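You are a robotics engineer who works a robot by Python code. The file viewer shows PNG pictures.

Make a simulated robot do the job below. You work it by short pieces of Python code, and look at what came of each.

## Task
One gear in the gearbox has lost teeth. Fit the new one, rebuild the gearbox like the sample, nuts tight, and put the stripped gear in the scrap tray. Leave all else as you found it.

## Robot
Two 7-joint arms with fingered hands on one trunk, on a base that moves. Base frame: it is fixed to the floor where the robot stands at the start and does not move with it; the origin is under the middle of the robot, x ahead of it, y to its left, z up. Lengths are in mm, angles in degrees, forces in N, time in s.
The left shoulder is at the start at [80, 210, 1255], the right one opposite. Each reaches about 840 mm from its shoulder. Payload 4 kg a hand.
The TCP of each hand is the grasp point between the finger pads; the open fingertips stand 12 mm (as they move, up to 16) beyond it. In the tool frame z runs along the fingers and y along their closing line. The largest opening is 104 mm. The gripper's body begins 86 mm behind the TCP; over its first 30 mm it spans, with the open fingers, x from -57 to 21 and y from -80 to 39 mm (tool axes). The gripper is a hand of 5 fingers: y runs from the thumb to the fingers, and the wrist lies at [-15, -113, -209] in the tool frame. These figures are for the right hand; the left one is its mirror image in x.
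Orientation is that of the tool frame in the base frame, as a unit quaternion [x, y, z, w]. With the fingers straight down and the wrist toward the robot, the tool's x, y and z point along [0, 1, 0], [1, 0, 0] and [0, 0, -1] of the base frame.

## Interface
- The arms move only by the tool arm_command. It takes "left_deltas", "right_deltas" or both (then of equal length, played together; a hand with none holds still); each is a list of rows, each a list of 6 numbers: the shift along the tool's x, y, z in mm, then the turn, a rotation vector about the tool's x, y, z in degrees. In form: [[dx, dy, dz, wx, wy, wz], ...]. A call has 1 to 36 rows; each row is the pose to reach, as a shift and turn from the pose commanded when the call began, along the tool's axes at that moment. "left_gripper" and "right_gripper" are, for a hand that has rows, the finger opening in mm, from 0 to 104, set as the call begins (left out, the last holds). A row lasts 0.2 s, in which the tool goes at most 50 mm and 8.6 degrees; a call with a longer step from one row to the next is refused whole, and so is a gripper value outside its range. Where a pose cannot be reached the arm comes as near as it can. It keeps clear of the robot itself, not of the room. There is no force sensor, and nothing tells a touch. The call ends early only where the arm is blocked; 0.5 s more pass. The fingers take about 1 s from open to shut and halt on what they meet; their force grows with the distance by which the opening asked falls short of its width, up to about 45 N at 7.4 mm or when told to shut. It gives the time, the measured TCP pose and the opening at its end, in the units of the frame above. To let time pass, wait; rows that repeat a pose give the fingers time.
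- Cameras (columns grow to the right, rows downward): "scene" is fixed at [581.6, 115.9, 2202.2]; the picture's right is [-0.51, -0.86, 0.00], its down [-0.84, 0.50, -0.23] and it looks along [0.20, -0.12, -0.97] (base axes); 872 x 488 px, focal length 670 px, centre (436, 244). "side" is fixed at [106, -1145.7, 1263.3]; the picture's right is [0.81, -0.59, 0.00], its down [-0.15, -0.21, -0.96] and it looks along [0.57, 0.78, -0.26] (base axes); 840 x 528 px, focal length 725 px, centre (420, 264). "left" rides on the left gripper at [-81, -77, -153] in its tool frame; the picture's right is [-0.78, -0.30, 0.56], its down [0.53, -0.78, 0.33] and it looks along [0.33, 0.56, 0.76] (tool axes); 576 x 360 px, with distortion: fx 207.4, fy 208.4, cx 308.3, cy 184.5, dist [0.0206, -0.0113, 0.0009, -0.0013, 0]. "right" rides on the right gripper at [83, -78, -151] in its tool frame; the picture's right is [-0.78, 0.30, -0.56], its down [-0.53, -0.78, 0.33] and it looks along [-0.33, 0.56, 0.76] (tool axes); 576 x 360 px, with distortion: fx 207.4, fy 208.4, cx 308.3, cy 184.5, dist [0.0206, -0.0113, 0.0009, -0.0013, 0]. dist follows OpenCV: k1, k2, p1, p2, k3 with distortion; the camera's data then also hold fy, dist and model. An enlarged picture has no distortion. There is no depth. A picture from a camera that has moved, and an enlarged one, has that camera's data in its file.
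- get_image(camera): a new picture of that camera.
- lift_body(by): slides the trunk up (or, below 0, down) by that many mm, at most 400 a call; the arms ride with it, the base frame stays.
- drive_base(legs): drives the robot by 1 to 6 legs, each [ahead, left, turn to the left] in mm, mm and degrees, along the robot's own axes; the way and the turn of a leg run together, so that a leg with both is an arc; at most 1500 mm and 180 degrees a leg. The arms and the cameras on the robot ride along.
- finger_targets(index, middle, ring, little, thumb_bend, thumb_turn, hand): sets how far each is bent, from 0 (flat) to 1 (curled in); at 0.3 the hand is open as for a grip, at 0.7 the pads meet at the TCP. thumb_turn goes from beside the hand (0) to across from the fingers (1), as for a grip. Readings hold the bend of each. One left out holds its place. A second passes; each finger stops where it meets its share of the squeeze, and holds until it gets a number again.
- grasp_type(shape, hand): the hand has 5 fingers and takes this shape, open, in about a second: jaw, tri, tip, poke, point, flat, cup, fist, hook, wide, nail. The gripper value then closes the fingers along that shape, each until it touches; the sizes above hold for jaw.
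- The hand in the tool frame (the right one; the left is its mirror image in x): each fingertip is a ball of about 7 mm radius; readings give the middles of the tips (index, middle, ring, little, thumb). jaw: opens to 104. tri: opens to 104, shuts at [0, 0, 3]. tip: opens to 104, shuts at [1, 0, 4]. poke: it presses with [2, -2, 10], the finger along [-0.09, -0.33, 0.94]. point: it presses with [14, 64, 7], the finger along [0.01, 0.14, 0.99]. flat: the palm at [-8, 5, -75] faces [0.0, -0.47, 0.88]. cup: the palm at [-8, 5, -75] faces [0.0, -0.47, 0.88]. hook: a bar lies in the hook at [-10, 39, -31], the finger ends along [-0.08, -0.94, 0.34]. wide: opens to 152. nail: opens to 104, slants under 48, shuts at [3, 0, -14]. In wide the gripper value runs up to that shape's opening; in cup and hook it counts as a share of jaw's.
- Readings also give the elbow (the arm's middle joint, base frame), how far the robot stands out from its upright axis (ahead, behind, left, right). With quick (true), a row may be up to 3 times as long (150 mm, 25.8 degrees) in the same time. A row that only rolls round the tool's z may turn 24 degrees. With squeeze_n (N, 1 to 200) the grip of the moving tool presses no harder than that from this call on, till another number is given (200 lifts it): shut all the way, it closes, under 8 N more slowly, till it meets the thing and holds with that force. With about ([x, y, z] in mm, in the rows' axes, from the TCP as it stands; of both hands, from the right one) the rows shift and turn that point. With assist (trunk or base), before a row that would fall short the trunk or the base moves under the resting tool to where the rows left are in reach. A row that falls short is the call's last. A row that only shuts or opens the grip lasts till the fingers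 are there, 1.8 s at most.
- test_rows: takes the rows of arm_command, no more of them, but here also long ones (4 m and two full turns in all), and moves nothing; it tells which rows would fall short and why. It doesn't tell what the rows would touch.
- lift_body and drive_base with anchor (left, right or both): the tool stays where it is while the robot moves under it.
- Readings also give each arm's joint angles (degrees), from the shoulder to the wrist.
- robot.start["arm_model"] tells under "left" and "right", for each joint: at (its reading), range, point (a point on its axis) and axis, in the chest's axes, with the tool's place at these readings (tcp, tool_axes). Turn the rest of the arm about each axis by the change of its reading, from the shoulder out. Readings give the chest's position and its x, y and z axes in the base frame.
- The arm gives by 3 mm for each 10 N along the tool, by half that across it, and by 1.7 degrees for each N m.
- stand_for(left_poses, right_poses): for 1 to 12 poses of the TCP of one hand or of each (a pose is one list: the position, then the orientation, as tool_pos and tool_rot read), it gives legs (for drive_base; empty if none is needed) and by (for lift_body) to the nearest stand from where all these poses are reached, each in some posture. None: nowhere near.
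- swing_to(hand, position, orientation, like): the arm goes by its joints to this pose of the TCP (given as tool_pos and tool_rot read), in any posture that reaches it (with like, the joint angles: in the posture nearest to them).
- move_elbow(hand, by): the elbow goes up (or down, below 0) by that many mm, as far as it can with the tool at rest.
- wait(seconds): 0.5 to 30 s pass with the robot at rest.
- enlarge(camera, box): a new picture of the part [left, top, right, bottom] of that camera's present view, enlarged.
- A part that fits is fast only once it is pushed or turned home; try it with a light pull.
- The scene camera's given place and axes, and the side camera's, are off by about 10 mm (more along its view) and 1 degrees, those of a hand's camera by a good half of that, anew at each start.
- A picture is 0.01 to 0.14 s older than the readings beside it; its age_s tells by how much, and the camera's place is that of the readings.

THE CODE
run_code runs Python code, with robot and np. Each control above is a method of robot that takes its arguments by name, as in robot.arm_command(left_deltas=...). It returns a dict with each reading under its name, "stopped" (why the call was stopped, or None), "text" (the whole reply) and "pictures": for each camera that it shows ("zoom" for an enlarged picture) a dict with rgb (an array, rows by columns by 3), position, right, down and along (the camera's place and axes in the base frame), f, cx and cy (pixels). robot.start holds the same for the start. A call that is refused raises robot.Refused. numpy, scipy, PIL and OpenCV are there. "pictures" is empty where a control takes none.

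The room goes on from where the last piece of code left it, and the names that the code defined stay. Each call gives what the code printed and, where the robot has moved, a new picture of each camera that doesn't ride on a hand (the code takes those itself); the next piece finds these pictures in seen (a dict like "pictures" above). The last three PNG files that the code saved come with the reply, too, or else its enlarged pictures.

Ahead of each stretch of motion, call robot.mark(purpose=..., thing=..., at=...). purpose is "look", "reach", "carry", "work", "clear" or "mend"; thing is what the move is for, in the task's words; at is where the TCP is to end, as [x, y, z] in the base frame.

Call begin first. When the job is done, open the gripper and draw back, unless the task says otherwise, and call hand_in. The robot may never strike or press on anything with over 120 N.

Request:
begin()

```text
The code runs in /workdir/runs/start0.
time_s: 0.0
left_tool_pos: [460.3, 198.9, 1059.4]
left_tool_rot: [0.707, 0.707, -0.001, 0.0]
left_gripper_width: 103.6
left_shape: jaw
left_bend: [0.3, 0.3, 0.3, 0.3, 0.3, 0.97]
left_fingertips: [[-5.6, 58.0, 3.4], [10.8, 58.4, 4.1], [28.6, 60.1, 0.1], [43.2, 56.8, -19.1], [0.7, -59.2, 1.6]]
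left_joint angles: [16.6, 34.6, -18.3, 120.1, 10.0, -115.4, 9.4]
left_elbow: [223.4, 260.5, 998.0]
right_tool_pos: [487.0, -110.2, 962.8]
right_tool_rot: [0.707, 0.707, 0.0, -0.001]
right_gripper_width: 103.4
right_shape: jaw
right_bend: [0.3, 0.3, 0.3, 0.3, 0.3, 0.97]
right_fingertips: [[6.1, 57.9, 2.9], [-10.8, 59.2, 3.9], [-28.2, 58.9, -0.1], [-42.8, 57.1, -19.3], [0.4, -59.5, 2.2]]
right_joint angles: [-26.3, 20.6, 12.0, 109.4, -12.4, -93.0, 9.0]
right_elbow: [155.9, -168.3, 966.0]
trunk travel left (down, up): [-630.0, 210.0]
robot x, y, heading: [-2.6, -0.4, 0.0]
stands out: [563.0, 270.0, 314.0, 296.0]
chest position: [2.2, 0.0, 1254.2]
chest axes: [[1.0, 0.0, -0.0023], [0.0, 1.0, -0.0004], [0.0023, 0.0004, 1.0]]
at 0 s; pictures: scene, side
```

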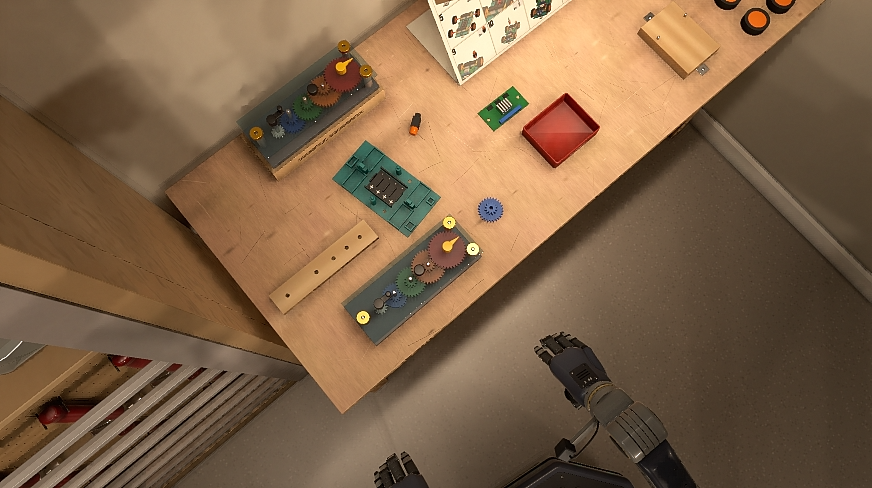

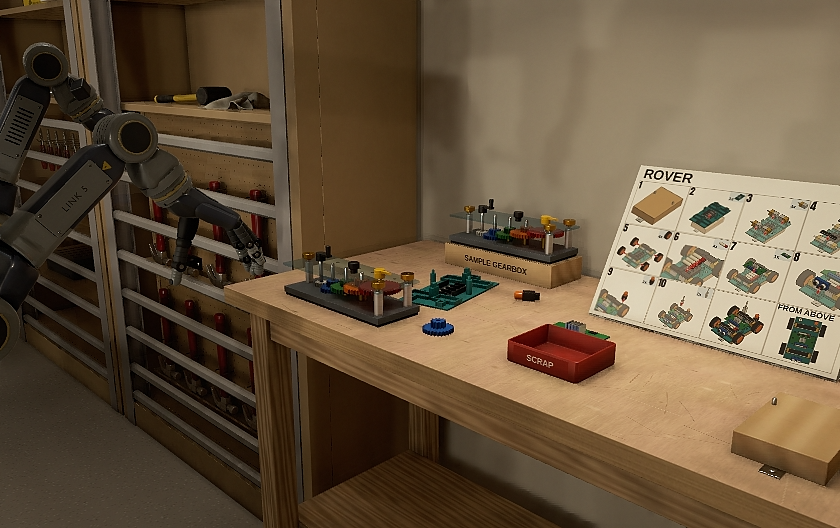

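```python
from PIL import Image
import json
print(robot.start.keys())
print(robot.start['arm_model'])
def save(p,name):
    Image.fromarray(np.asarray(p['rgb']).astype(np.uint8)).save(name)
r=robot.enlarge(camera='scene',box=[335,205,505,355]); save(r['pictures']['zoom'],'a.png'); print(r['text'], {k:v for k,v in r['pictures']['zoom'].items() if k!='rgb'}, r['pictures']['zoom']['rgb'].shape)
r=robot.enlarge(camera='side',box=[275,235,465,345]); save(r['pictures']['zoom'],'b.png')
r=robot.enlarge(camera='side',box=[435,185,595,295]); save(r['pictures']['zoom'],'c.png')
```

```text
dict_keys(['stopped', 'text', 'time_s', 'left_tool_pos', 'left_tool_rot', 'left_gripper_width', 'left_shape', 'left_bend', 'left_fingertips', 'left_joint angles', 'left_elbow', 'right_tool_pos', 'right_tool_rot', 'right_gripper_width', 'right_shape', 'right_bend', 'right_fingertips', 'right_joint angles', 'right_elbow', 'trunk travel left (down, up)', 'robot x, y, heading', 'stands out', 'chest position', 'chest axes', 'pictures', 'arm_model'])
{'left': {'at': [16.6, 34.58, -18.26, 120.07, 9.95, -115.36, 9.4], 'range': [[-107.0, 107.0], [-66.0, 124.0], [-147.0, 147.0], [2.0, 147.0], [-164.0, 164.0], [-115.0, 115.0], [-172.0, 172.0]], 'point': [[77.0, 209.5, 70.4], [77.1, 209.5, 0.4], [126.3, 224.1, -73.6], [224.1, 259.8, -257.1], [249.6, 243.5, -163.8], [341.7, 213.3, 15.7], [384.0, 213.4, -40.1]], 'axis': [[-0.0023, -0.0004, 1.0], [0.2856, -0.9583, 0.0003], [-0.5457, -0.1624, 0.8221], [0.0245, -0.9837, -0.1781], [-0.4514, 0.1481, -0.8799], [-0.1301, -0.9865, -0.0993], [-0.6043, -0.0005, 0.7967]], 'slides': [False, False, False, False, False, False, False], 'tcp': [455.8, 198.5, -193.2], 'tool_axes': [[0.0, 1.0, 0.0006], [1.0, 0.0, 0.0031], [0.0031, 0.0006, -1.0]]}, 'right': {'at': [-26.32, 20.63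, 11.95, 109.4, -12.42, -92.97, 9.0], 'range': [[-107.0, 107.0], [-66.0, 124.0], [-147.0, 147.0], [2.0, 147.0], [-164.0, 164.0], [-115.0, 115.0], [-172.0, 172.0]], 'point': [[77.0, -210.5, 70.2], [77.1, -210.5, 0.2], [105.8, -196.4, -84.0], [154.3, -167.9, -287.3], [214.7, -157.4, -210.7], [368.5, -125.6, -80.6], [410.9, -125.6, -136.4]], 'axis': [[0.0023, 0.0004, -1.0], [0.4435, -0.8963, 0.0007], [0.318, 0.1566, -0.9351], [0.2603, -0.9628, -0.0728], [0.7543, 0.1557, 0.6377], [0.1245, -0.9878, 0.0939], [0.6046, 0.0005, -0.7965]], 'slides': [False, False, False, False, False, False, False], 'tcp': [482.8, -110.5, -289.4], 'tool_axes': [[0.0, 1.0, 0.0006], [1.0, 0.0, 0.0035], [0.0035, 0.0006, -1.0]]}}
3.25 times; it has an f, cx and cy of its own {'position': array([ 581.6,  115.9, 2202.2]), 'right': array([-0.511 , -0.8596,  0.    ]), 'down': array([-0.8358,  0.4969, -0.2336]), 'along': array([ 0.2008, -0.1194, -0.9723]), 'f': 2181.0, 'cx': 488.1, 'cy': 126.9, 'age_s': 0.116} (488, 872, 3)
at 0 s; pictures: a.png, b.png, c.png
```

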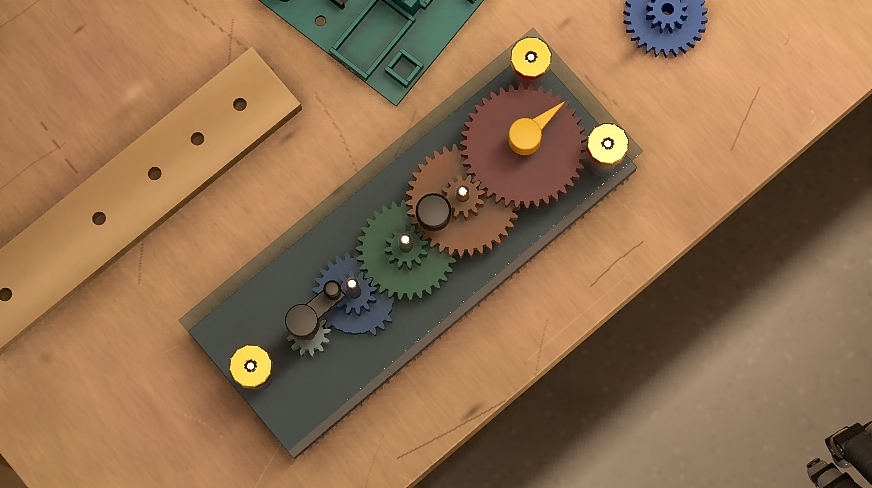

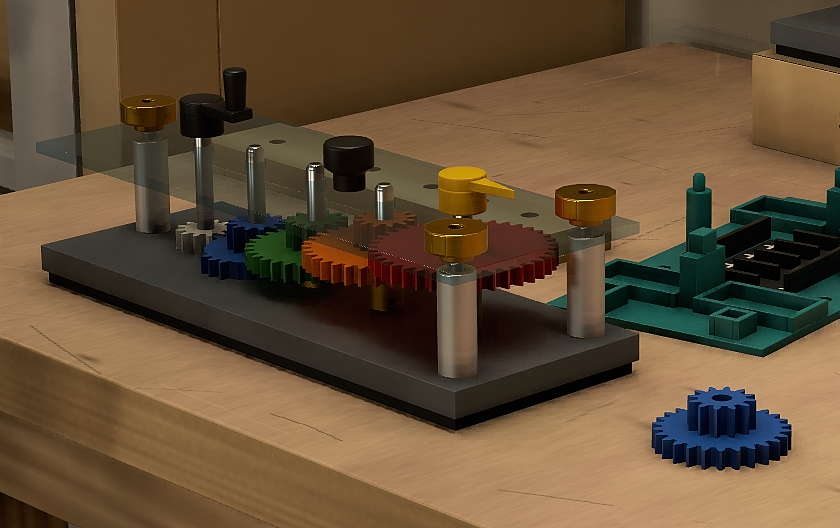

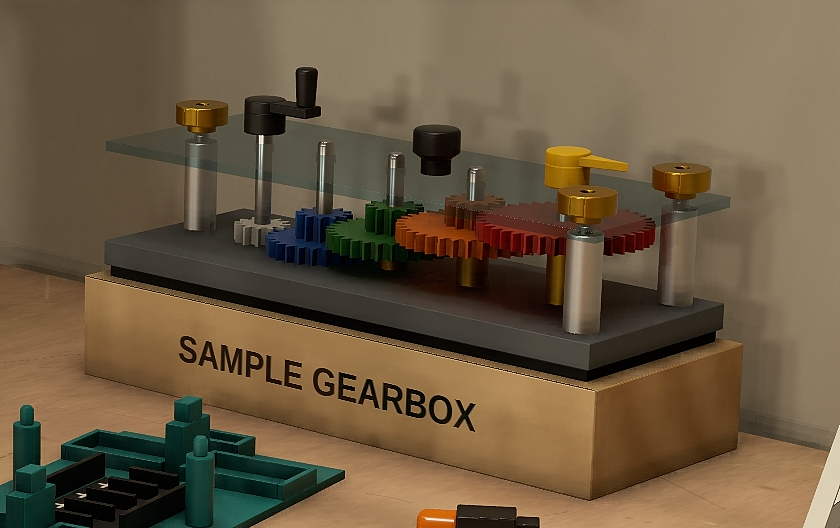

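```python
Z={}
def zoom(cam,box,name):
    r=robot.enlarge(camera=cam,box=box); p=r['pictures']['zoom']; Z[name]=p; save(p,name+'.png'); print(name,r['text'][:60],p['f'],p['cx'],p['cy'],p['rgb'].shape); return p
zoom('scene',[340,265,450,335],'s1')
zoom('scene',[400,195,520,275],'s2')
zoom('scene',[230,30,390,180],'s3')
```

```text
s1 6.97 times; it has an f, cx and cy of its own 4673.5 721.8 -146.4 (488, 872, 3)
s2 6.10 times; it has an f, cx and cy of its own 4089.3 289.6 298.9 (488, 872, 3)
s3 3.25 times; it has an f, cx and cy of its own 2181.0 845.9 696.2 (488, 872, 3)
at 0 s; pictures: s1.png, s2.png, s3.png
```

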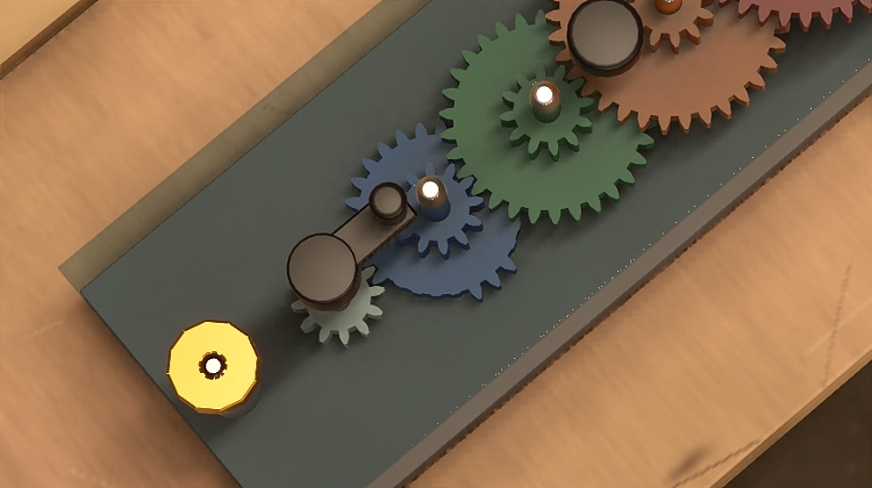

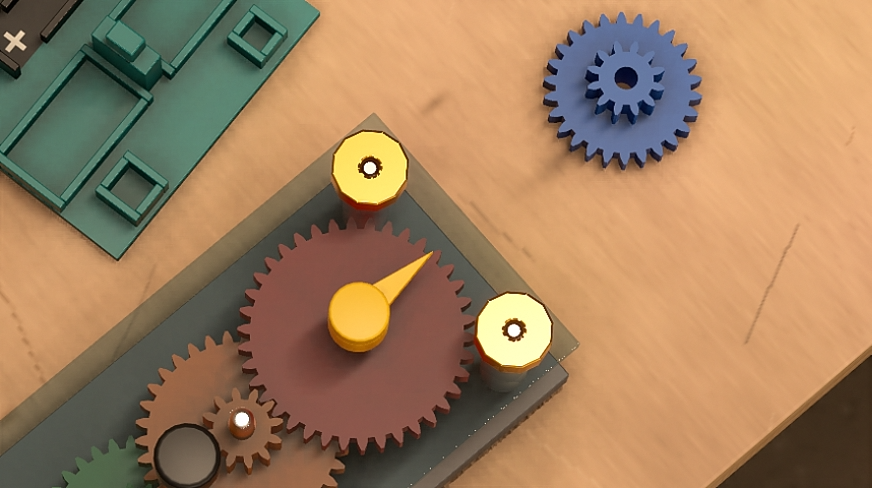

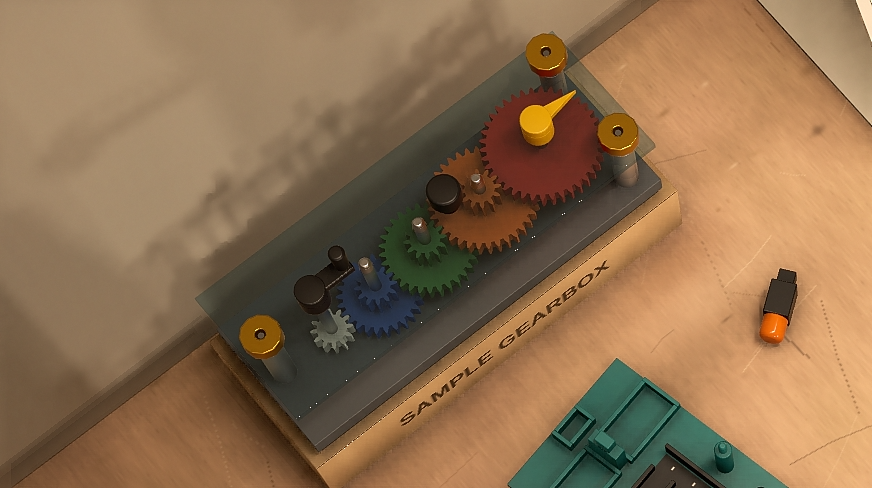

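```python
zoom('side',[280,240,380,310],'d1')
zoom('side',[340,255,460,340],'d2')
zoom('scene',[260,205,400,325],'s4')
```

```text
d1 7.54 times; it has an f, cx and cy of its own 5471.1 1098.9 181.0 (528, 840, 3)
d2 6.21 times; it has an f, cx and cy of its own 4505.6 544.2 55.9 (528, 840, 3)
s4 4.07 times; it has an f, cx and cy of its own 2726.2 867.1 158.6 (488, 872, 3)
at 0 s; pictures: d1.png, d2.png, s4.png
```

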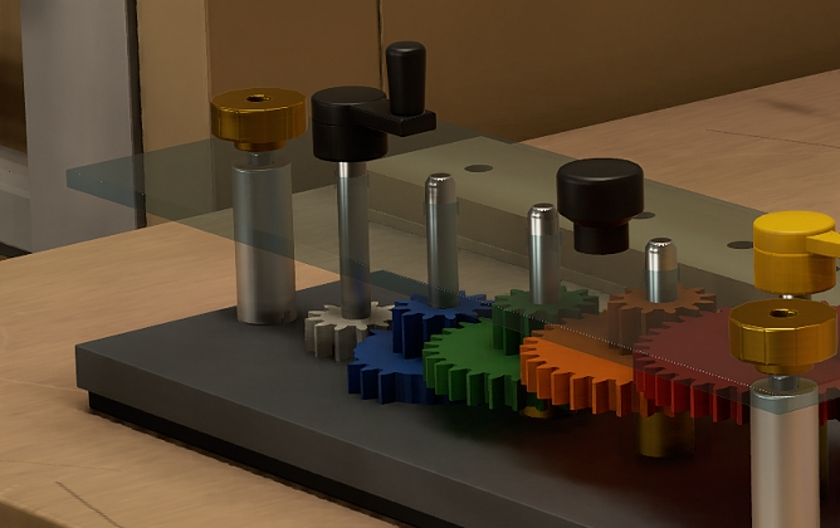

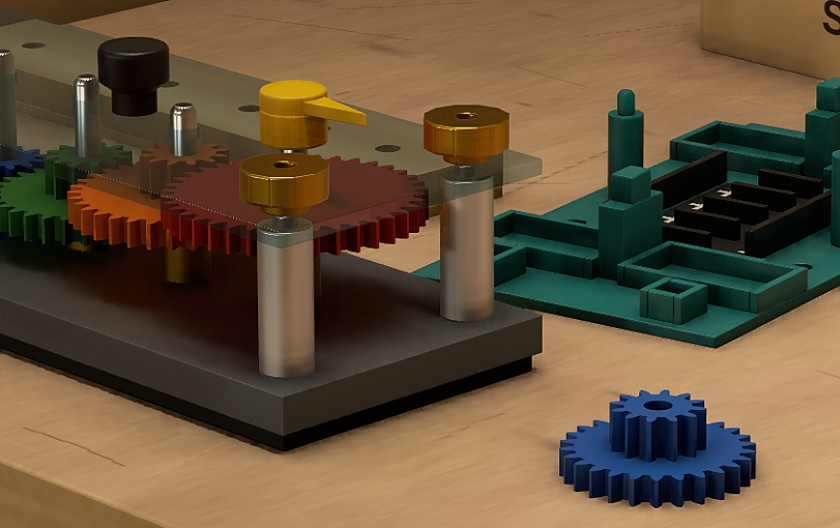

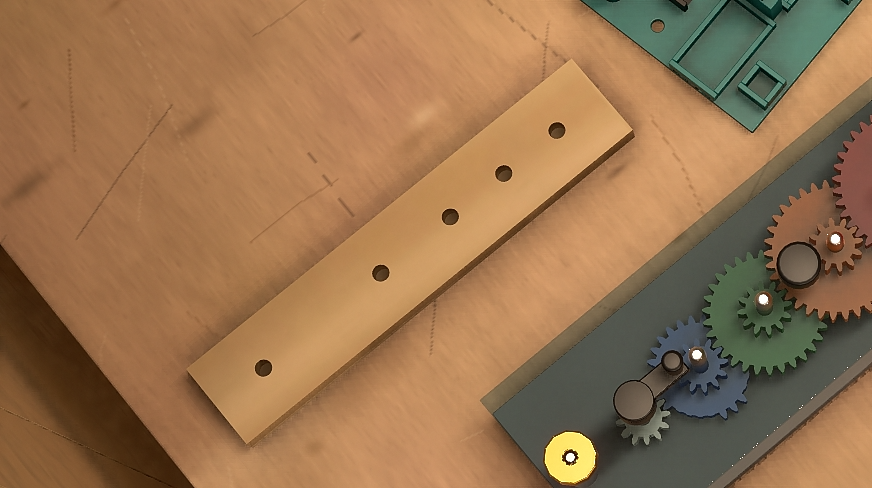

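```python
np.set_printoptions(precision=1,suppress=True,linewidth=160)
def ray(p,u,v):
    d=np.array(p['along'])+np.array(p['right'])*(u-p['cx'])/p['f']+np.array(p['down'])*(v-p['cy'])/p['f']
    return np.array(p['position'],float),d/np.linalg.norm(d)
def tri(*rs):
    A=np.zeros((3,3));b=np.zeros(3)
    for o,d in rs:
        M=np.eye(3)-np.outer(d,d);A+=M;b+=M@o
    x=np.linalg.solve(A,b)
    return x,[round(float(np.linalg.norm(np.cross(x-o,d))),1) for o,d in rs]
def onz(r,z):
    o,d=r; return o+d*(z-o[2])/d[2]
pts={
'nutA':(('s1',213,366),('d1',257,98)),
'crank':(('s1',321,267),('d1',349,94)),
'crankh':(('s1',387,200),('d1',406,45)),
'shB':(('s1',430,189),('d1',440,176)),
'shG':(('s1',544,94),('d1',542,206)),
'shO':(('s2',241,419),('d1',660,241)),
'knob':(('s1',605,34),('d1',600,168)),
'ptr':(('s2',358,312),('d2',293,88)),
'nutB':(('s2',514,329),('d2',284,165)),
'nutC':(('s2',370,167),('d2',466,115)),
'new':(('s2',626,77),('d2',657,405)),
'corner':(('s2',568,377),('d2',283,395)),
}
P0={}
for k,(a,b) in pts.items():
    x,e=tri(ray(Z[a[0]],a[1],a[2]),ray(Z[b[0]],b[1],b[2])); P0[k]=x; print(k,x,e)
zoom('side',[360,262,425,302],'d3')
zoom('side',[530,205,590,265],'d4')
zoom('side',[455,195,515,245],'d5')
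```

```text
nutA [785.3 159.  894.2] [13.4, 13.4]
crank [792.7 119.4 902.6] [13.5, 13.5]
crankh [796.7  94.5 920.6] [13.3, 13.3]
shB [798.9  81.9 887.2] [13.5, 13.5]
shG [805.9  40.5 887.3] [13.7, 13.7]
shO [814.1  -4.6 887.1] [13.7, 13.7]
knob [809.8  17.8 901.9] [13.3, 13.3]
ptr [822.6 -53.8 902.6] [13.6, 13.6]
nutB [792.8 -95.8 893.9] [14.1, 14.1]
nutC [864.8 -83.5 894.2] [13.4, 13.4]
new [ 860.4 -185.9  832.8] [14.2, 14.2]
corner [ 779.7 -113.6  831. ] [14.0, 14.0]
d3 12.92 times; it has an f, cx and cy of its own 9373.5 775.4 31.4 (528, 840, 3)
d4 8.80 times; it has an f, cx and cy of its own 6382.9 -812.0 519.2 (528, 840, 3)
d5 10.56 times; it has an f, cx and cy of its own 7659.5 -266.4 728.6 (528, 840, 3)
at 0 s; pictures: d3.png, d4.png, d5.png
```

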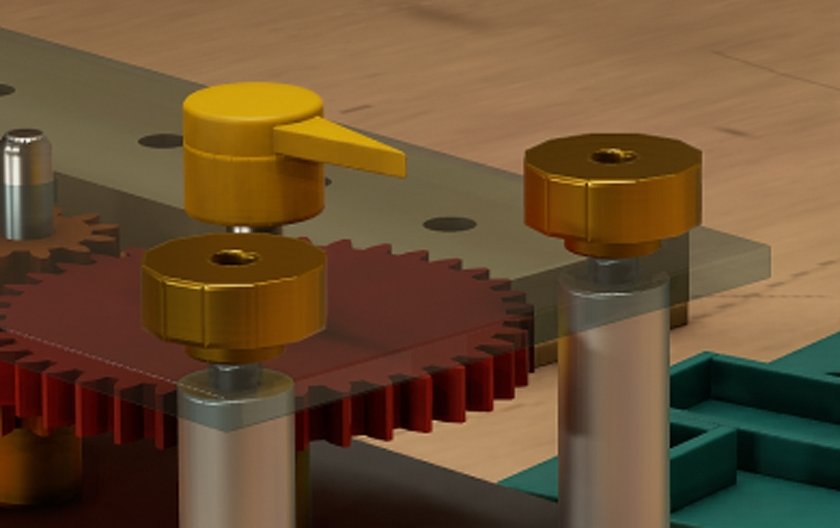

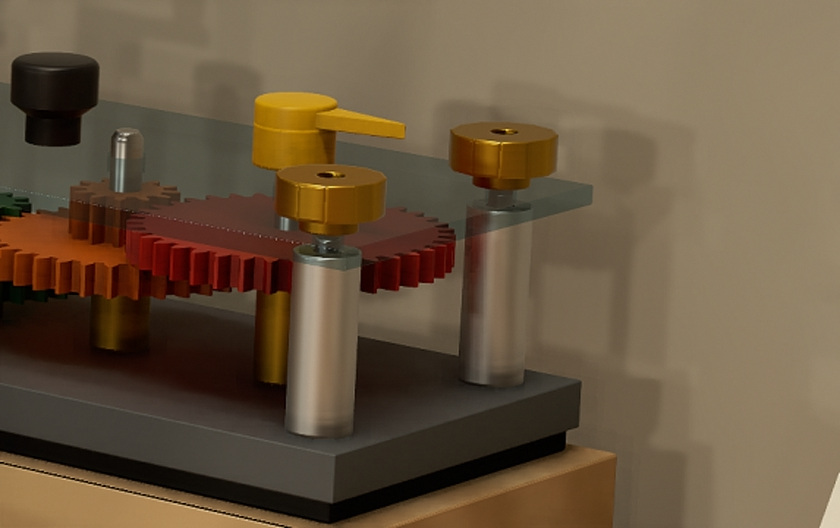

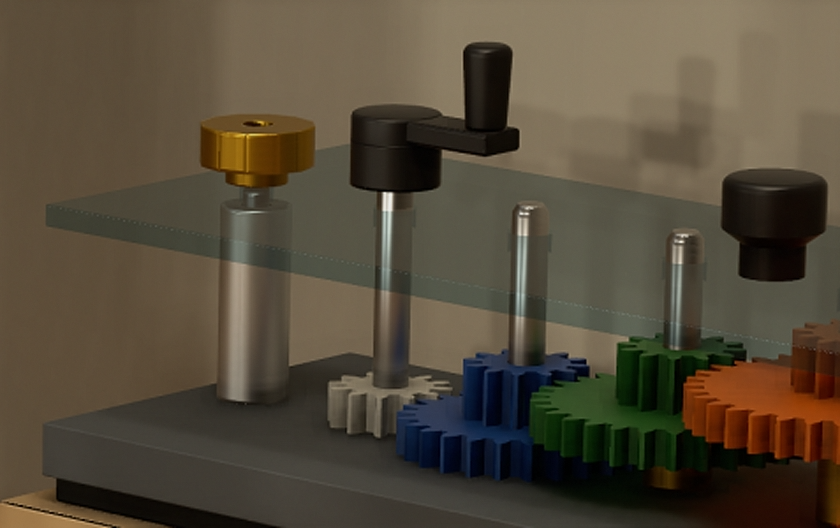

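```python
def img(cam,name):
    r=robot.get_image(camera=cam); p=r['pictures'][cam]; Z[name]=p; save(p,name+'.png'); return p
p=img('right','r0'); print({k:v for k,v in p.items() if k!='rgb'})
p=img('left','l0'); print({k:v for k,v in p.items() if k!='rgb'})
zoom('scene',[510,320,640,410],'h1')
```

```text
{'position': array([ 407.9,  -24.6, 1112.9]), 'right': array([ 0.3, -0.8,  0.6]), 'down': array([-0.8, -0.5, -0.3]), 'along': array([ 0.6, -0.3, -0.8]), 'f': 207.4, 'cx': 308.3, 'cy': 184.5, 'fy': 208.4, 'dist': array([ 0., -0.,  0., -0.,  0.]), 'model': 'radial', 'age_s': 0.049}
{'position': array([ 383.6,  119.1, 1211.1]), 'right': array([-0.3, -0.8, -0.6]), 'down': array([-0.8,  0.5, -0.3]), 'along': array([ 0.6,  0.3, -0.8]), 'f': 207.4, 'cx': 308.3, 'cy': 184.5, 'fy': 208.4, 'dist': array([ 0., -0.,  0., -0.,  0.]), 'model': 'radial', 'age_s': 0.022}
h1 5.42 times; it has an f, cx and cy of its own 3635.0 -317.7 -412.1 (488, 872, 3)
at 0 s; pictures: r0.png, l0.png, h1.png
```

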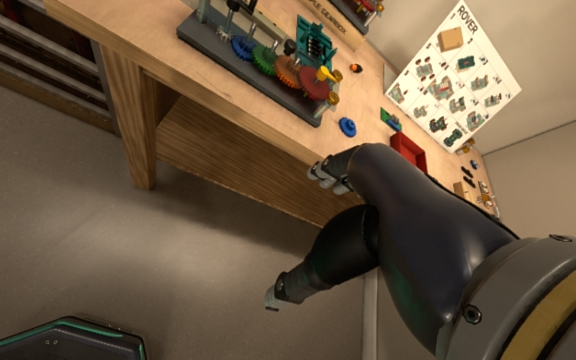

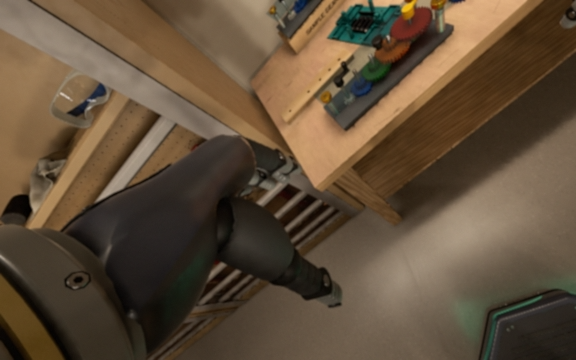

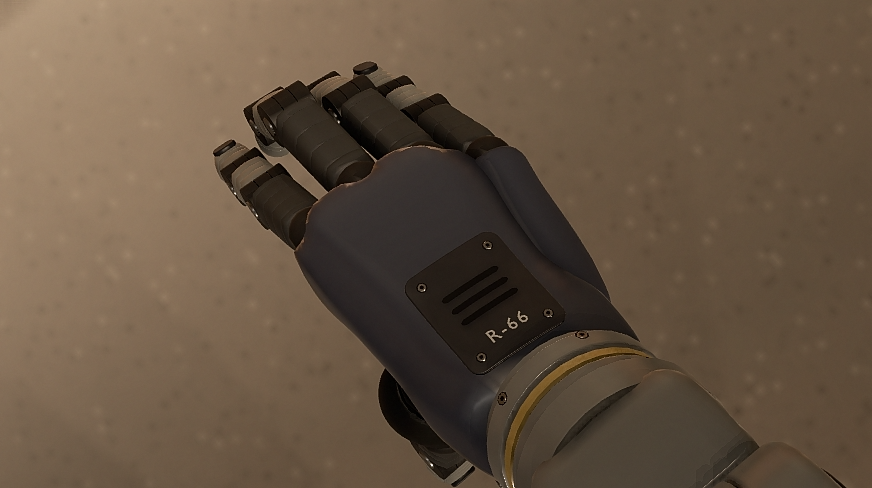

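```python
import time,cv2
S=robot.start['pictures']['scene']; D=robot.start['pictures']['side']
for n,uv in dict(cornerFL=(342,413),cornerBL=(166,191),edge=(697,112),tray1=(522,131),tray2=(566,93),tray3=(599,127),tray4=(556,163),rack1=(270,296),rack2=(362,220),rack3=(378,237),rack4=(285,313),ch1=(332,178),ch2=(366,141),ch3=(440,198),ch4=(408,237),beacon=(415,125),pcb=(503,108)).items():
    print(n,onz(ray(S,*uv),812))
for uv in [(305,378),(240,428),(170,482)]: print('floor',onz(ray(S,*uv),0))
for uv in [(262,545),(130,420),(45,335)]: print('floor side',onz(ray(D,*uv),0))
print(tri(ray(S,342,413),ray(D,224,288)))
print(tri(ray(S,166,191),ray(D,422,240)))
zoom('right',[170,0,370,140],'r1')
zoom('left',[270,0,470,140],'l1')
zoom('side',[150,200,290,300],'h2')
```

```text
cornerFL [664.9 286.3 812. ]
cornerBL [1270.5  389.2  812. ]
edge [ 831.4 -712.4  812. ]
tray1 [ 993.1 -351.2  812. ]
tray2 [1019.9 -485.7  812. ]
tray3 [ 913.5 -503.6  812. ]
tray4 [ 891.3 -374.9  812. ]
rack1 [950.1 301.2 812. ]
rack2 [995.7  54.9 812. ]
rack3 [945.3  43.9 812. ]
rack4 [902.3 290.8 812. ]
ch1 [1112.2   64.7  812. ]
ch2 [1149.6  -41.5  812. ]
ch3 [ 952.5 -114.7  812. ]
ch4 [912.5 -11.2 812. ]
beacon [1127.  -153.9  812. ]
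pcb [1061.5 -344.2  812. ]
floor [870.3 435.5   0. ]
floor [838.3 686.    0. ]
floor [804.6 946.7  -0. ]
floor side [764.5 496.2   0. ]
floor side [ 673.1 1463.6    0. ]
floor side [ 581.1 2623.3    0. ]
(array([651.3, 291.7, 808.7]), [14.6, 14.6])
(array([1253.2,  396.2,  814.4]), [16.8, 16.8])
r1 2.59 times; it has an f, cx and cy of its own 536.6 385.3 472.1 (358, 576, 3)
l1 2.58 times; it has an f, cx and cy of its own 534.1 129.1 472.0 (358, 576, 3)
h2 5.28 times; it has an f, cx and cy of its own 3829.8 1476.0 337.9 (528, 840, 3)
at 0 s; pictures: r1.png, l1.png, h2.png
```

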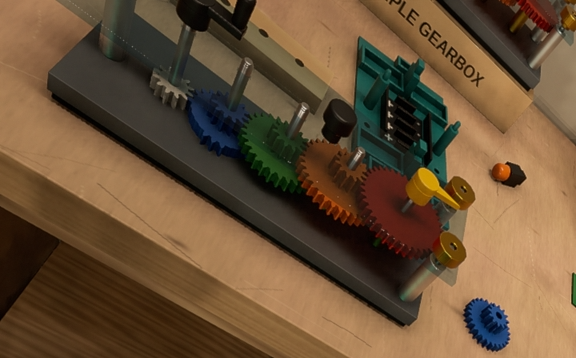

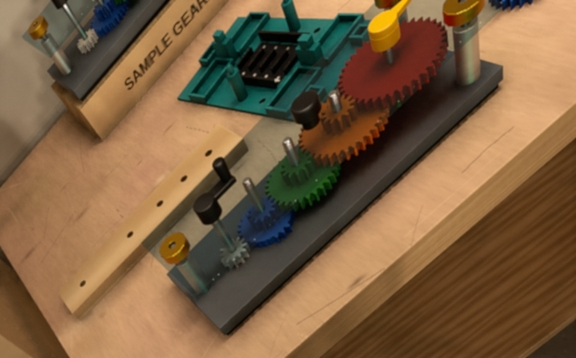

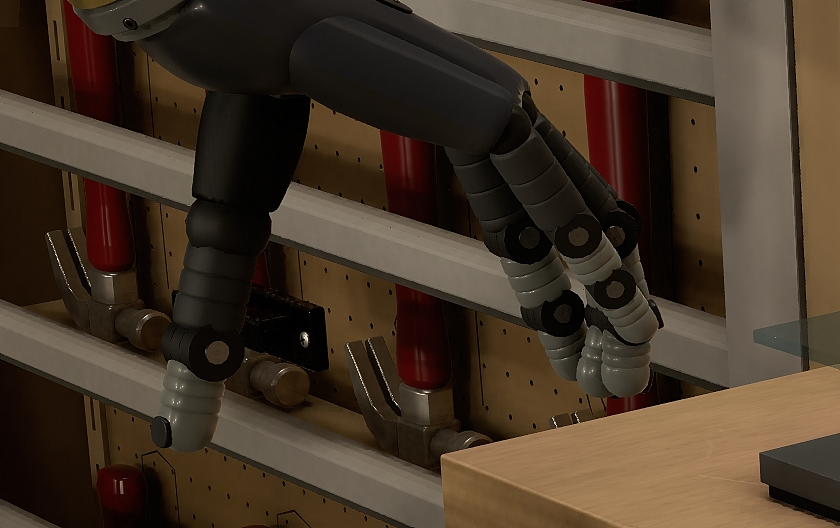

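```python
from scipy.spatial.transform import Rotation as Rot
from scipy.optimize import least_squares
AM=robot.start['arm_model']
def fk(hand,q,full=False):
    m=AM[hand]; R=np.eye(3); t=np.zeros(3); ps=[];ax=[]
    for i in range(7):
        a=np.array(m['axis'][i]); a=a/np.linalg.norm(a); p=np.array(m['point'][i])
        ps.append(R@p+t); ax.append(R@a)
        Ri=Rot.from_rotvec(a*np.radians(q[i]-m['at'][i])).as_matrix()
        t=R@(p-Ri@p)+t; R=R@Ri
    T=np.array(m['tool_axes']).T
    if full: return R@np.array(m['tcp'])+t,R@T,np.array(ps),np.array(ax)
    return R@np.array(m['tcp'])+t,R@T
def Rdown(yaw,tilt=(0,0,0)):
    return Rot.from_euler('z',yaw,degrees=True).as_matrix()@np.array([[0,1,0],[1,0,0],[0,0,-1.]])@Rot.from_rotvec(np.radians(tilt)).as_matrix()
def ik(hand,p,R,q0,it=60):
    q=np.array(q0,float); rg=np.array(AM[hand]['range']); lo=rg[:,0]+3; hi=rg[:,1]-3
    for k in range(it):
        pp,RR,ps,ax=fk(hand,q,True)
        e=np.r_[p-pp,200*Rot.from_matrix(R@RR.T).as_rotvec()]
        if np.linalg.norm(e)<0.3: break
        J=np.vstack([np.cross(ax,pp-ps).T,200*ax.T])
        free=np.ones(7,bool)
        for _ in range(3):
            Jf=J*free
            dq=np.degrees(Jf.T@np.linalg.solve(Jf@Jf.T+100*np.eye(6),e))
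            bad=((q+dq<lo)&(dq<0))|((q+dq>hi)&(dq>0))
            if not (bad&free).any(): break
            free&=~bad
        m=np.abs(dq).max()
        if m>15: dq*=15/m
        q=np.clip(q+dq,lo,hi)
    return q,np.linalg.norm(e)
def yawrange(hand,pc,y0):
    q0,e=ik(hand,pc,Rdown(y0),AM[hand]['at'])
    if e>1: return None
    out=[]
    for s in (-1,1):
        q=q0.copy(); y=y0
        while abs(y-y0)<200:
            q2,e=ik(hand,pc,Rdown(y+s*10),q,25)
            if e>1: break
            q=q2;y+=s*10
        out.append(y)
    return out
t0=time.time()
for dz in (-375,-450):
  for x in (400,450,500,550):
    print(dz,x,[(y,yawrange('right',np.array([x,y,dz]),20)) for y in (-300,-150,0,150)])
print(time.time()-t0)
```

```text
-375 400 [(-300, [-180, 200]), (-150, [-180, 220]), (0, [-160, 220]), (150, [-90, 170])]
-375 450 [(-300, [-180, 190]), (-150, [-180, 210]), (0, [-150, 220]), (150, [-70, 150])]
-375 500 [(-300, [-180, 170]), (-150, [-170, 190]), (0, [-130, 160]), (150, [-60, 120])]
-375 550 [(-300, [-150, 120]), (-150, [-140, 140]), (0, [-90, 130]), (150, [-40, 100])]
-450 400 [(-300, [-180, 190]), (-150, [-180, 220]), (0, [-150, 220]), (150, [-70, 150])]
-450 450 [(-300, [-180, 180]), (-150, [-180, 200]), (0, [-140, 200]), (150, [-60, 130])]
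-450 500 [(-300, [-180, 150]), (-150, [-160, 180]), (0, [-100, 140]), (150, [-40, 110])]
-450 550 [(-300, [-130, 100]), (-150, [-120, 120]), (0, [-80, 110]), (150, [-30, 90])]
1.886568546295166
at 0 s; pictures: none, as the robot has not moved
```

```python
zoom('right',[285,60,381,140],'r2')
zoom('right',[175,0,285,70],'r3')
zoom('left',[310,50,406,135],'l2')
```

```text
r2 4.53 times; it has an f, cx and cy of its own 939.0 176.2 558.5 (358, 576, 3)
r3 5.17 times; it has an f, cx and cy of its own 1072.4 688.1 942.6 (358, 576, 3)
l2 4.26 times; it has an f, cx and cy of its own 884.0 76.5 567.8 (358, 576, 3)
at 0 s; pictures: r2.png, r3.png, l2.png
```

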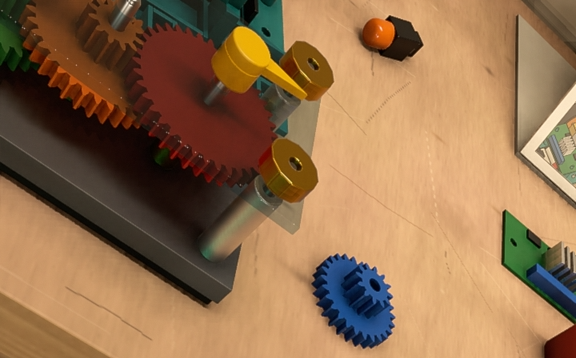

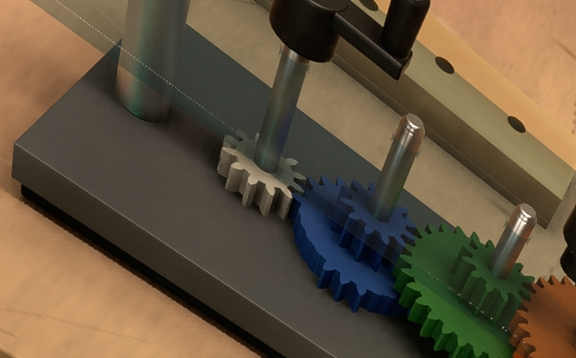

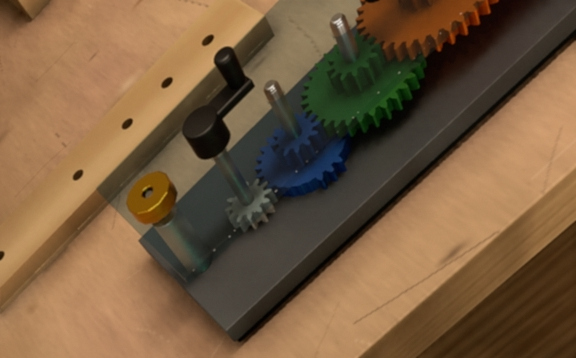

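```python
zoom('left',[385,0,481,60],'l3')
zoom('right',[240,262,320,322],'r4')
zoom('scene',[360,440,440,488],'h3')
```

```text
l3 5.95 times; it has an f, cx and cy of its own 1233.0 -452.7 1090.9 (358, 576, 3)
r4 6.06 times; it has an f, cx and cy of its own 1257.8 458.0 -464.7 (358, 576, 3)
h3 10.17 times; it has an f, cx and cy of its own 6815.6 802.0 -1992.7 (488, 872, 3)
at 0 s; pictures: l3.png, r4.png, h3.png
```

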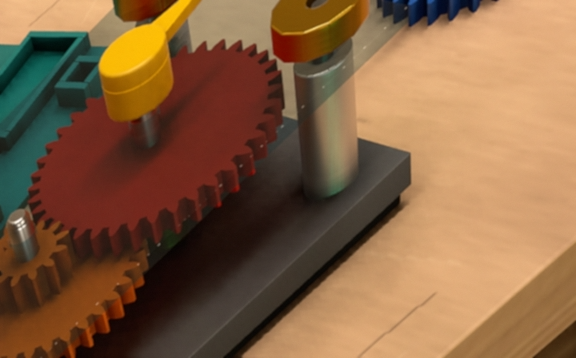

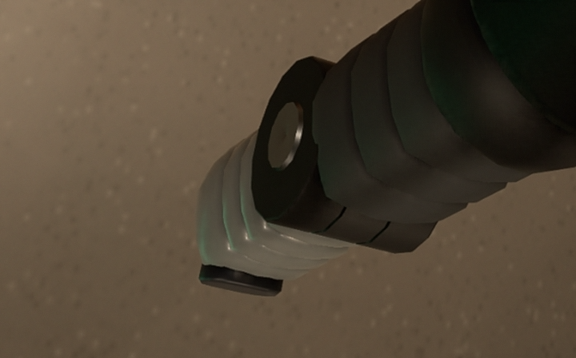

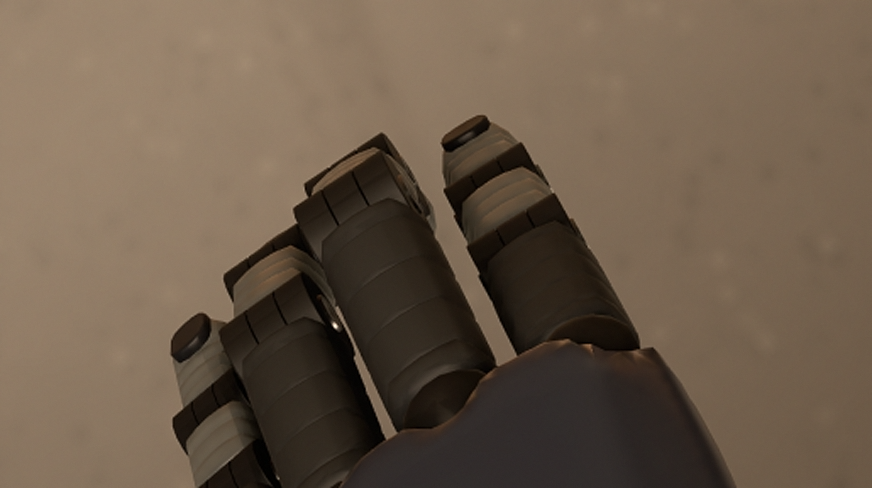

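```python
for k in Z: Z[k]['cam']={'s':'scene','d':'side','r':'right','l':'left'}.get(k[0])
Z['h1']['cam']='scene';Z['h2']['cam']='side';Z['h3']['cam']='scene'
S['cam']='scene';D['cam']='side';Z['S']=S;Z['D']=D
def zoom(cam,box,name,show=True):
    r=robot.enlarge(camera=cam,box=[int(round(b)) for b in box]); p=dict(r['pictures']['zoom']); p['cam']=cam; Z[name]=p
    if show: save(p,name+'.png')
    return p
def img(cam,name,show=True):
    r=robot.get_image(camera=cam); p=dict(r['pictures'][cam]); p['cam']=cam; Z[name]=p
    if show: save(p,name+'.png')
    return p
CAL={c:np.zeros(6) for c in ('scene','side','left','right')}
def campose(p,cal=None):
    c=(cal or CAL)[p['cam']]
    R=np.array([p['right'],p['down'],p['along']],float).T
    U,_,Vt=np.linalg.svd(R); R=U@Vt
    return np.array(p['position'],float)+R@c[:3], R@Rot.from_rotvec(np.radians(c[3:])).as_matrix()
def proj(p,X,cal=None):
    o,R=campose(p,cal); x=(np.asarray(X,float)-o)@R
    a=x[...,0]/x[...,2]; b=x[...,1]/x[...,2]
    if 'dist' in p and p['dist'] is not None:
        k1,k2,p1,p2,k3=p['dist']; r2=a*a+b*b; s=1+k1*r2+k2*r2*r2
        a,b=a*s+2*p1*a*b+p2*(r2+2*a*a), b*s+p1*(r2+2*b*b)+2*p2*a*b
    return np.stack([p['cx']+p['f']*a,p['cy']+p.get('fy',p['f'])*b],-1)
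def ray(p,u,v,cal=None):
    if isinstance(p,str): p=Z[p]
    o,R=campose(p,cal)
    if 'dist' in p and p['dist'] is not None:
        K=np.array([[p['f'],0,p['cx']],[0,p['fy'],p['cy']],[0,0,1.]])
        a,b=cv2.undistortPoints(np.array([[[u,v]]],float),K,np.array(p['dist'],float)).ravel()
    else: a,b=(u-p['cx'])/p['f'],(v-p['cy'])/p.get('fy',p['f'])
    d=R@np.array([a,b,1.]); return o,d/np.linalg.norm(d)
print({k:v for k,v in Z['r2'].items() if k!='rgb'})
OBS={}
for k,(a,b) in pts.items(): OBS[k]=[a,b]
OBS['nutB']+=[('r2',295,163)]; OBS['nutC']+=[('r2',313,63)]; OBS['new']+=[('r2',374,284)]; OBS['ptr']+=[('r2',247,49),('l3',134,50)]
OBS['corner']=[('d2',283,395),('l3',410,152),('r2',232,289)]
OBS['shB']+=[('r3',413,119),('l2',271,84)]; OBS['shG']+=[('r3',526,209),('l2',338,17)]; OBS['shO']+=[('l3',19,213)]
OBS['nutA']+=[('l2',147,192)]; OBS['crank']+=[('l2',200,121)]; OBS['crankh']+=[('l2',224,54)]
OBS['cornerL']=[('d1',76,346),('r3',14,147),('l2',229,332)]
OBS['h5']=[('s4',556,130),('l2',207,41),('r3',516,124),('d3',449,224)]
OBS['h4']=[('s4',503,173),('l2',167,83),('r3',445,65)]
OBS['h3']=[('s4',450,216),('l2',127,123),('d3',163,141)]
OBS['h2']=[('s4',381,273),('l2',78,175)]
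OBS['h1']=[('s4',263,368),('d1',479,168)]
OBS['tFL']=[('S',342,413),('h2',441,454)]
OBS['tBL']=[('S',166,191),('D',422,240)]
def toolpt(r,hand,v): return np.array(r[hand+'_tool_pos'])+Rot.from_quat(r[hand+'_tool_rot']).apply(v)
st=robot.start
KN=[('h2',186,421,toolpt(st,'right',st['right_fingertips'][4]),1.5),('h2',625,374,toolpt(st,'right',st['right_fingertips'][2]),2.5)]
def BA(OBS,KN,level=(),verbose=True):
    names=list(OBS); cams=list(CAL)
    X0=np.array([tri(*[ray(*o[:3]) for o in OBS[n]])[0] for n in names])
    def res(x):
        cal={c:x[6*i:6*i+6] for i,c in enumerate(cams)}; X=x[24:].reshape(-1,3); out=[]
        for c in cams:
            s=np.array([6,6,10,.6,.6,.6]) if c in('scene','side') else np.array([3.5,3.5,5,.35,.35,.35])
            out+=list(cal[c]/s)
        for n,P in zip(names,X):
            for o in OBS[n]: out+=list((proj(Z[o[0]],P,cal)-o[1:3])/1.5)
        for pn,u,v,P,s in KN:
            p=Z[pn]; out+=list((proj(p,P,cal)-(u,v))/(s*p['f']/np.linalg.norm(P-p['position'])))
        for grp in level:
            zz=np.array([X[names.index(n),2] for n in grp]); out+=list((zz-zz.mean())/0.2)
        return np.array(out)
    s=least_squares(res,np.r_[np.concatenate([CAL[c] for c in cams]),X0.ravel()],loss='soft_l1')
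    for i,c in enumerate(cams): CAL[c]=s.x[6*i:6*i+6]
    X=dict(zip(names,s.x[24:].reshape(-1,3)))
    if verbose:
        for c in cams: print(c,np.round(CAL[c],2).tolist())
        for n in names: print(n,X[n],[np.round(np.linalg.norm(proj(Z[o[0]],X[n])-o[1:3]),1).item() for o in OBS[n]])
        for pn,u,v,P,s_ in KN: print(proj(Z[pn],P)-(u,v))
    return X
LV=[('nutA','nutB','nutC'),('shB','shG','shO'),('h1','h2','h3','h4','h5'),('corner','cornerL'),('tFL','tBL')]
X=BA(OBS,KN,LV)
```

```text
{'position': array([ 407.9,  -24.6, 1112.9]), 'right': array([ 0.3, -0.8,  0.6]), 'down': array([-0.8, -0.5, -0.3]), 'along': array([ 0.6, -0.3, -0.8]), 'f': 939.0, 'cx': 176.2, 'cy': 558.5, 'age_s': 0.049, 'cam': 'right'}
scene [4.1, 2.61, 0.6, -0.5, 0.81, 0.84]
side [5.07, 1.33, -0.47, 0.14, 0.3, -0.08]
left [-1.21, 1.97, 8.49, -0.21, 0.63, 0.04]
right [11.17, -1.75, 3.19, 0.12, -0.18, 0.0]
nutA [775.9 141.6 898.8] [0.2, 0.5, 0.9]
crank [782.6 101.9 907. ] [0.6, 0.4, 0.7]
crankh [786.4  77.1 924.6] [0.2, 0.4, 1.1]
shB [788.2  64.3 892. ] [0.4, 0.7, 1.1, 0.4]
shG [794.4  22.8 892. ] [0.6, 0.3, 1.0, 0.4]
shO [801.7 -22.8 892. ] [0.8, 0.8, 1.5]
knob [798.    0.  906.3] [0.9, 0.8]
ptr [809.4 -72.  906. ] [0.5, 3.4, 4.1, 0.3]
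nutB [ 779.3 -113.4  898.8] [0.3, 0.9, 0.1]
nutC [ 850.5 -102.3  898.8] [0.4, 0.5, 0.3]
new [ 843.8 -204.6  839.1] [0.7, 0.3, 1.0]
corner [ 766.9 -130.6  836.6] [0.4, 0.5, 2.0]
cornerL [722.1 148.  836.5] [0.6, 0.8, 0.7]
h5 [935.4  63.8 835. ] [0.3, 1.3, 0.8, 0.2]
h4 [930.1  98.1 835. ] [0.7, 0.7, 1.2]
h3 [924.5 132.8 835. ] [0.2, 1.0, 0.2]
h2 [917.4 177.2 835. ] [0.3, 0.6]
h1 [906.3 251.7 835. ] [0.8, 0.4]
tFL [644.2 275.5 818.9] [0.6, 0.1]
tBL [1241.3  367.4  819. ] [1.7, 3.1]
[1.5 1.4]
[ 0.9 -2.9]
at 0 s; pictures: none, as the robot has not moved
```

```python
robot.mark(purpose='reach',thing='gearbox',at=[834,-106,963])
r=robot.drive_base(legs=[[329,-97,8.8]])
print(r['text']); LAST=r
img('right','r5');img('left','l5')
```

```text
time_s: 3.1
left_tool_pos: [764.3, 192.6, 1059.7]
left_tool_rot: [0.654, 0.757, 0.0, 0.0]
left_gripper_width: 103.6
left_shape: jaw
left_bend: [0.3, 0.3, 0.3, 0.3, 0.3, 0.97]
left_fingertips: [[-5.6, 58.0, 3.4], [10.8, 58.4, 4.1], [28.6, 60.1, 0.1], [43.2, 56.8, -19.1], [0.7, -59.2, 1.6]]
left_joint angles: [16.6, 34.7, -18.2, 120.1, 10.0, -115.5, 9.4]
left_elbow: [526.2, 218.7, 997.1]
right_tool_pos: [835.9, -110.3, 963.5]
right_tool_rot: [0.653, 0.757, -0.001, -0.001]
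right_gripper_width: 103.4
right_shape: jaw
right_bend: [0.3, 0.3, 0.3, 0.3, 0.3, 0.97]
right_fingertips: [[6.1, 57.9, 2.9], [-10.8, 59.2, 3.9], [-28.2, 58.9, -0.1], [-42.8, 57.1, -19.3], [0.4, -59.5, 2.2]]
right_joint angles: [-26.3, 20.7, 12.0, 109.3, -12.4, -93.0, 8.9]
right_elbow: [517.1, -213.3, 967.2]
trunk travel left (down, up): [-630.0, 210.0]
robot x, y, heading: [338.3, -70.5, 8.5]
stands out: [563.0, 270.0, 314.0, 296.0]
chest position: [340.3, -71.3, 1254.2]
chest axes: [[0.9893, 0.146, -0.0022], [-0.146, 0.9893, -0.0004], [0.0022, 0.0007, 1.0]]
at 3 s; pictures: scene, side, r5.png, l5.png
```

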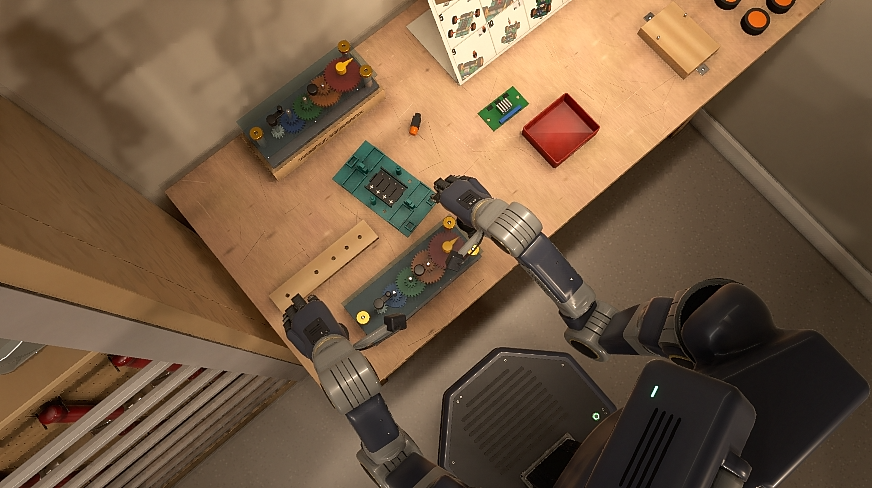

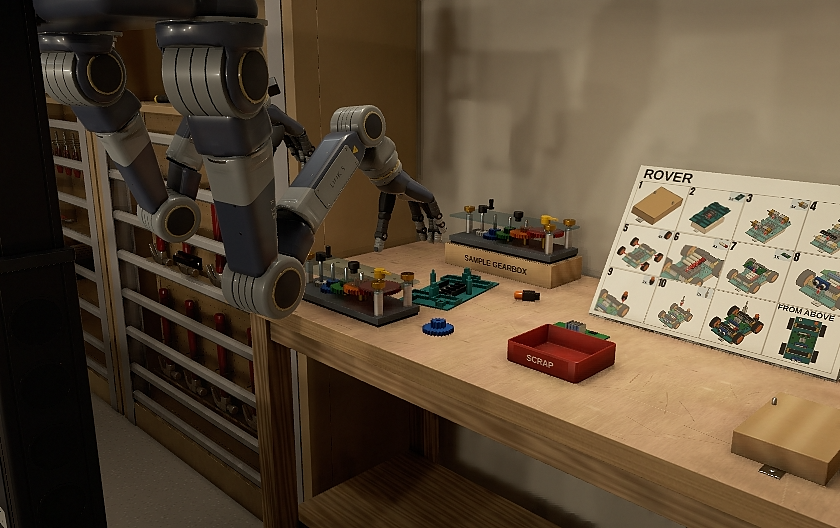

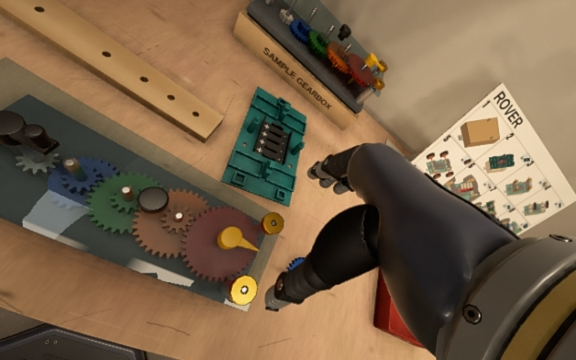

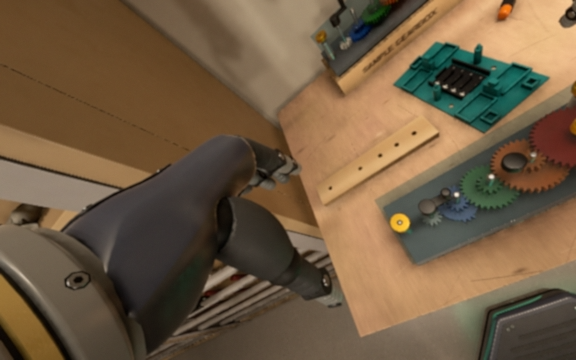

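```python
print(LAST['right_tool_rot'],LAST['right_tool_pos'],Z['r5']['right'].tolist())
ZT=819.0
TILES={}
def tiles(cam,name,box,zf):
    W,H={'scene':(872,488),'side':(840,528)}.get(cam,(576,360))
    w,h=W/zf,H/zf; out=[]
    nx=max(1,int(np.ceil((box[2]-box[0])/w))); ny=max(1,int(np.ceil((box[3]-box[1])/h)))
    for y in np.linspace(box[1],max(box[1],box[3]-h),ny):
        for x in np.linspace(box[0],max(box[0],box[2]-w),nx):
            x=min(x,W-w);y=min(y,H-h)
            n=f'{name}_{len(out)}'; zoom(cam,[x,y,x+w,y+h],n,False); Z[n]['view']=name; out.append(n)
    TILES[name]=out; return out
GX0,GY0,GS=1260,400,2.0
def grid(z,x0=GX0,y0=GY0,nx=1300,ny=2000,s=GS):
    ii,jj=np.mgrid[0:nx,0:ny]
    return np.stack([x0-ii/s,y0-jj/s,np.full(ii.shape,z)],-1)
def rectify(names,G):
    out=np.zeros(G.shape[:2]+(3,),np.uint8); idx=-np.ones(G.shape[:2],int)
    p0=Z[names[0]]; o,R=campose(p0); x=(G-o)@R; ok=x[...,2]>10
    a=(x[...,0]/x[...,2]).astype(np.float32); b=(x[...,1]/x[...,2]).astype(np.float32)
    for k,n in enumerate(names):
        p=Z[n]; H,W=p['rgb'].shape[:2]
        u=(p['cx']+p['f']*a).astype(np.float32); v=(p['cy']+p['f']*b).astype(np.float32)
        m=ok&(u>1)&(v>1)&(u<W-2)&(v<H-2)
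        if not m.any(): continue
        im=cv2.remap(np.ascontiguousarray(p['rgb']).astype(np.uint8),u-0.5,v-0.5,cv2.INTER_LINEAR)
        out[m]=im[m]; idx[m]=k
    return out,idx
t0=time.time()
tiles('scene','SC1',[160,60,620,420],4); print(time.time()-t0)
tiles('right','R5',[0,0,420,345],4); tiles('left','L5',[270,0,576,345],4); print(time.time()-t0)
G=grid(ZT)
for n in ('SC1','R5','L5'):
    im,idx=rectify(TILES[n],G); Image.fromarray(im).resize((1200,780)).save(n+'.png')
print(time.time()-t0)
```

```text
[0.653, 0.757, -0.001, -0.001] [835.9, -110.3, 963.5] [0.407, -0.7243, 0.5566]
5.467005491256714
15.526628971099854
20.574472904205322
at 3 s; pictures: SC1.png, R5.png, L5.png
```

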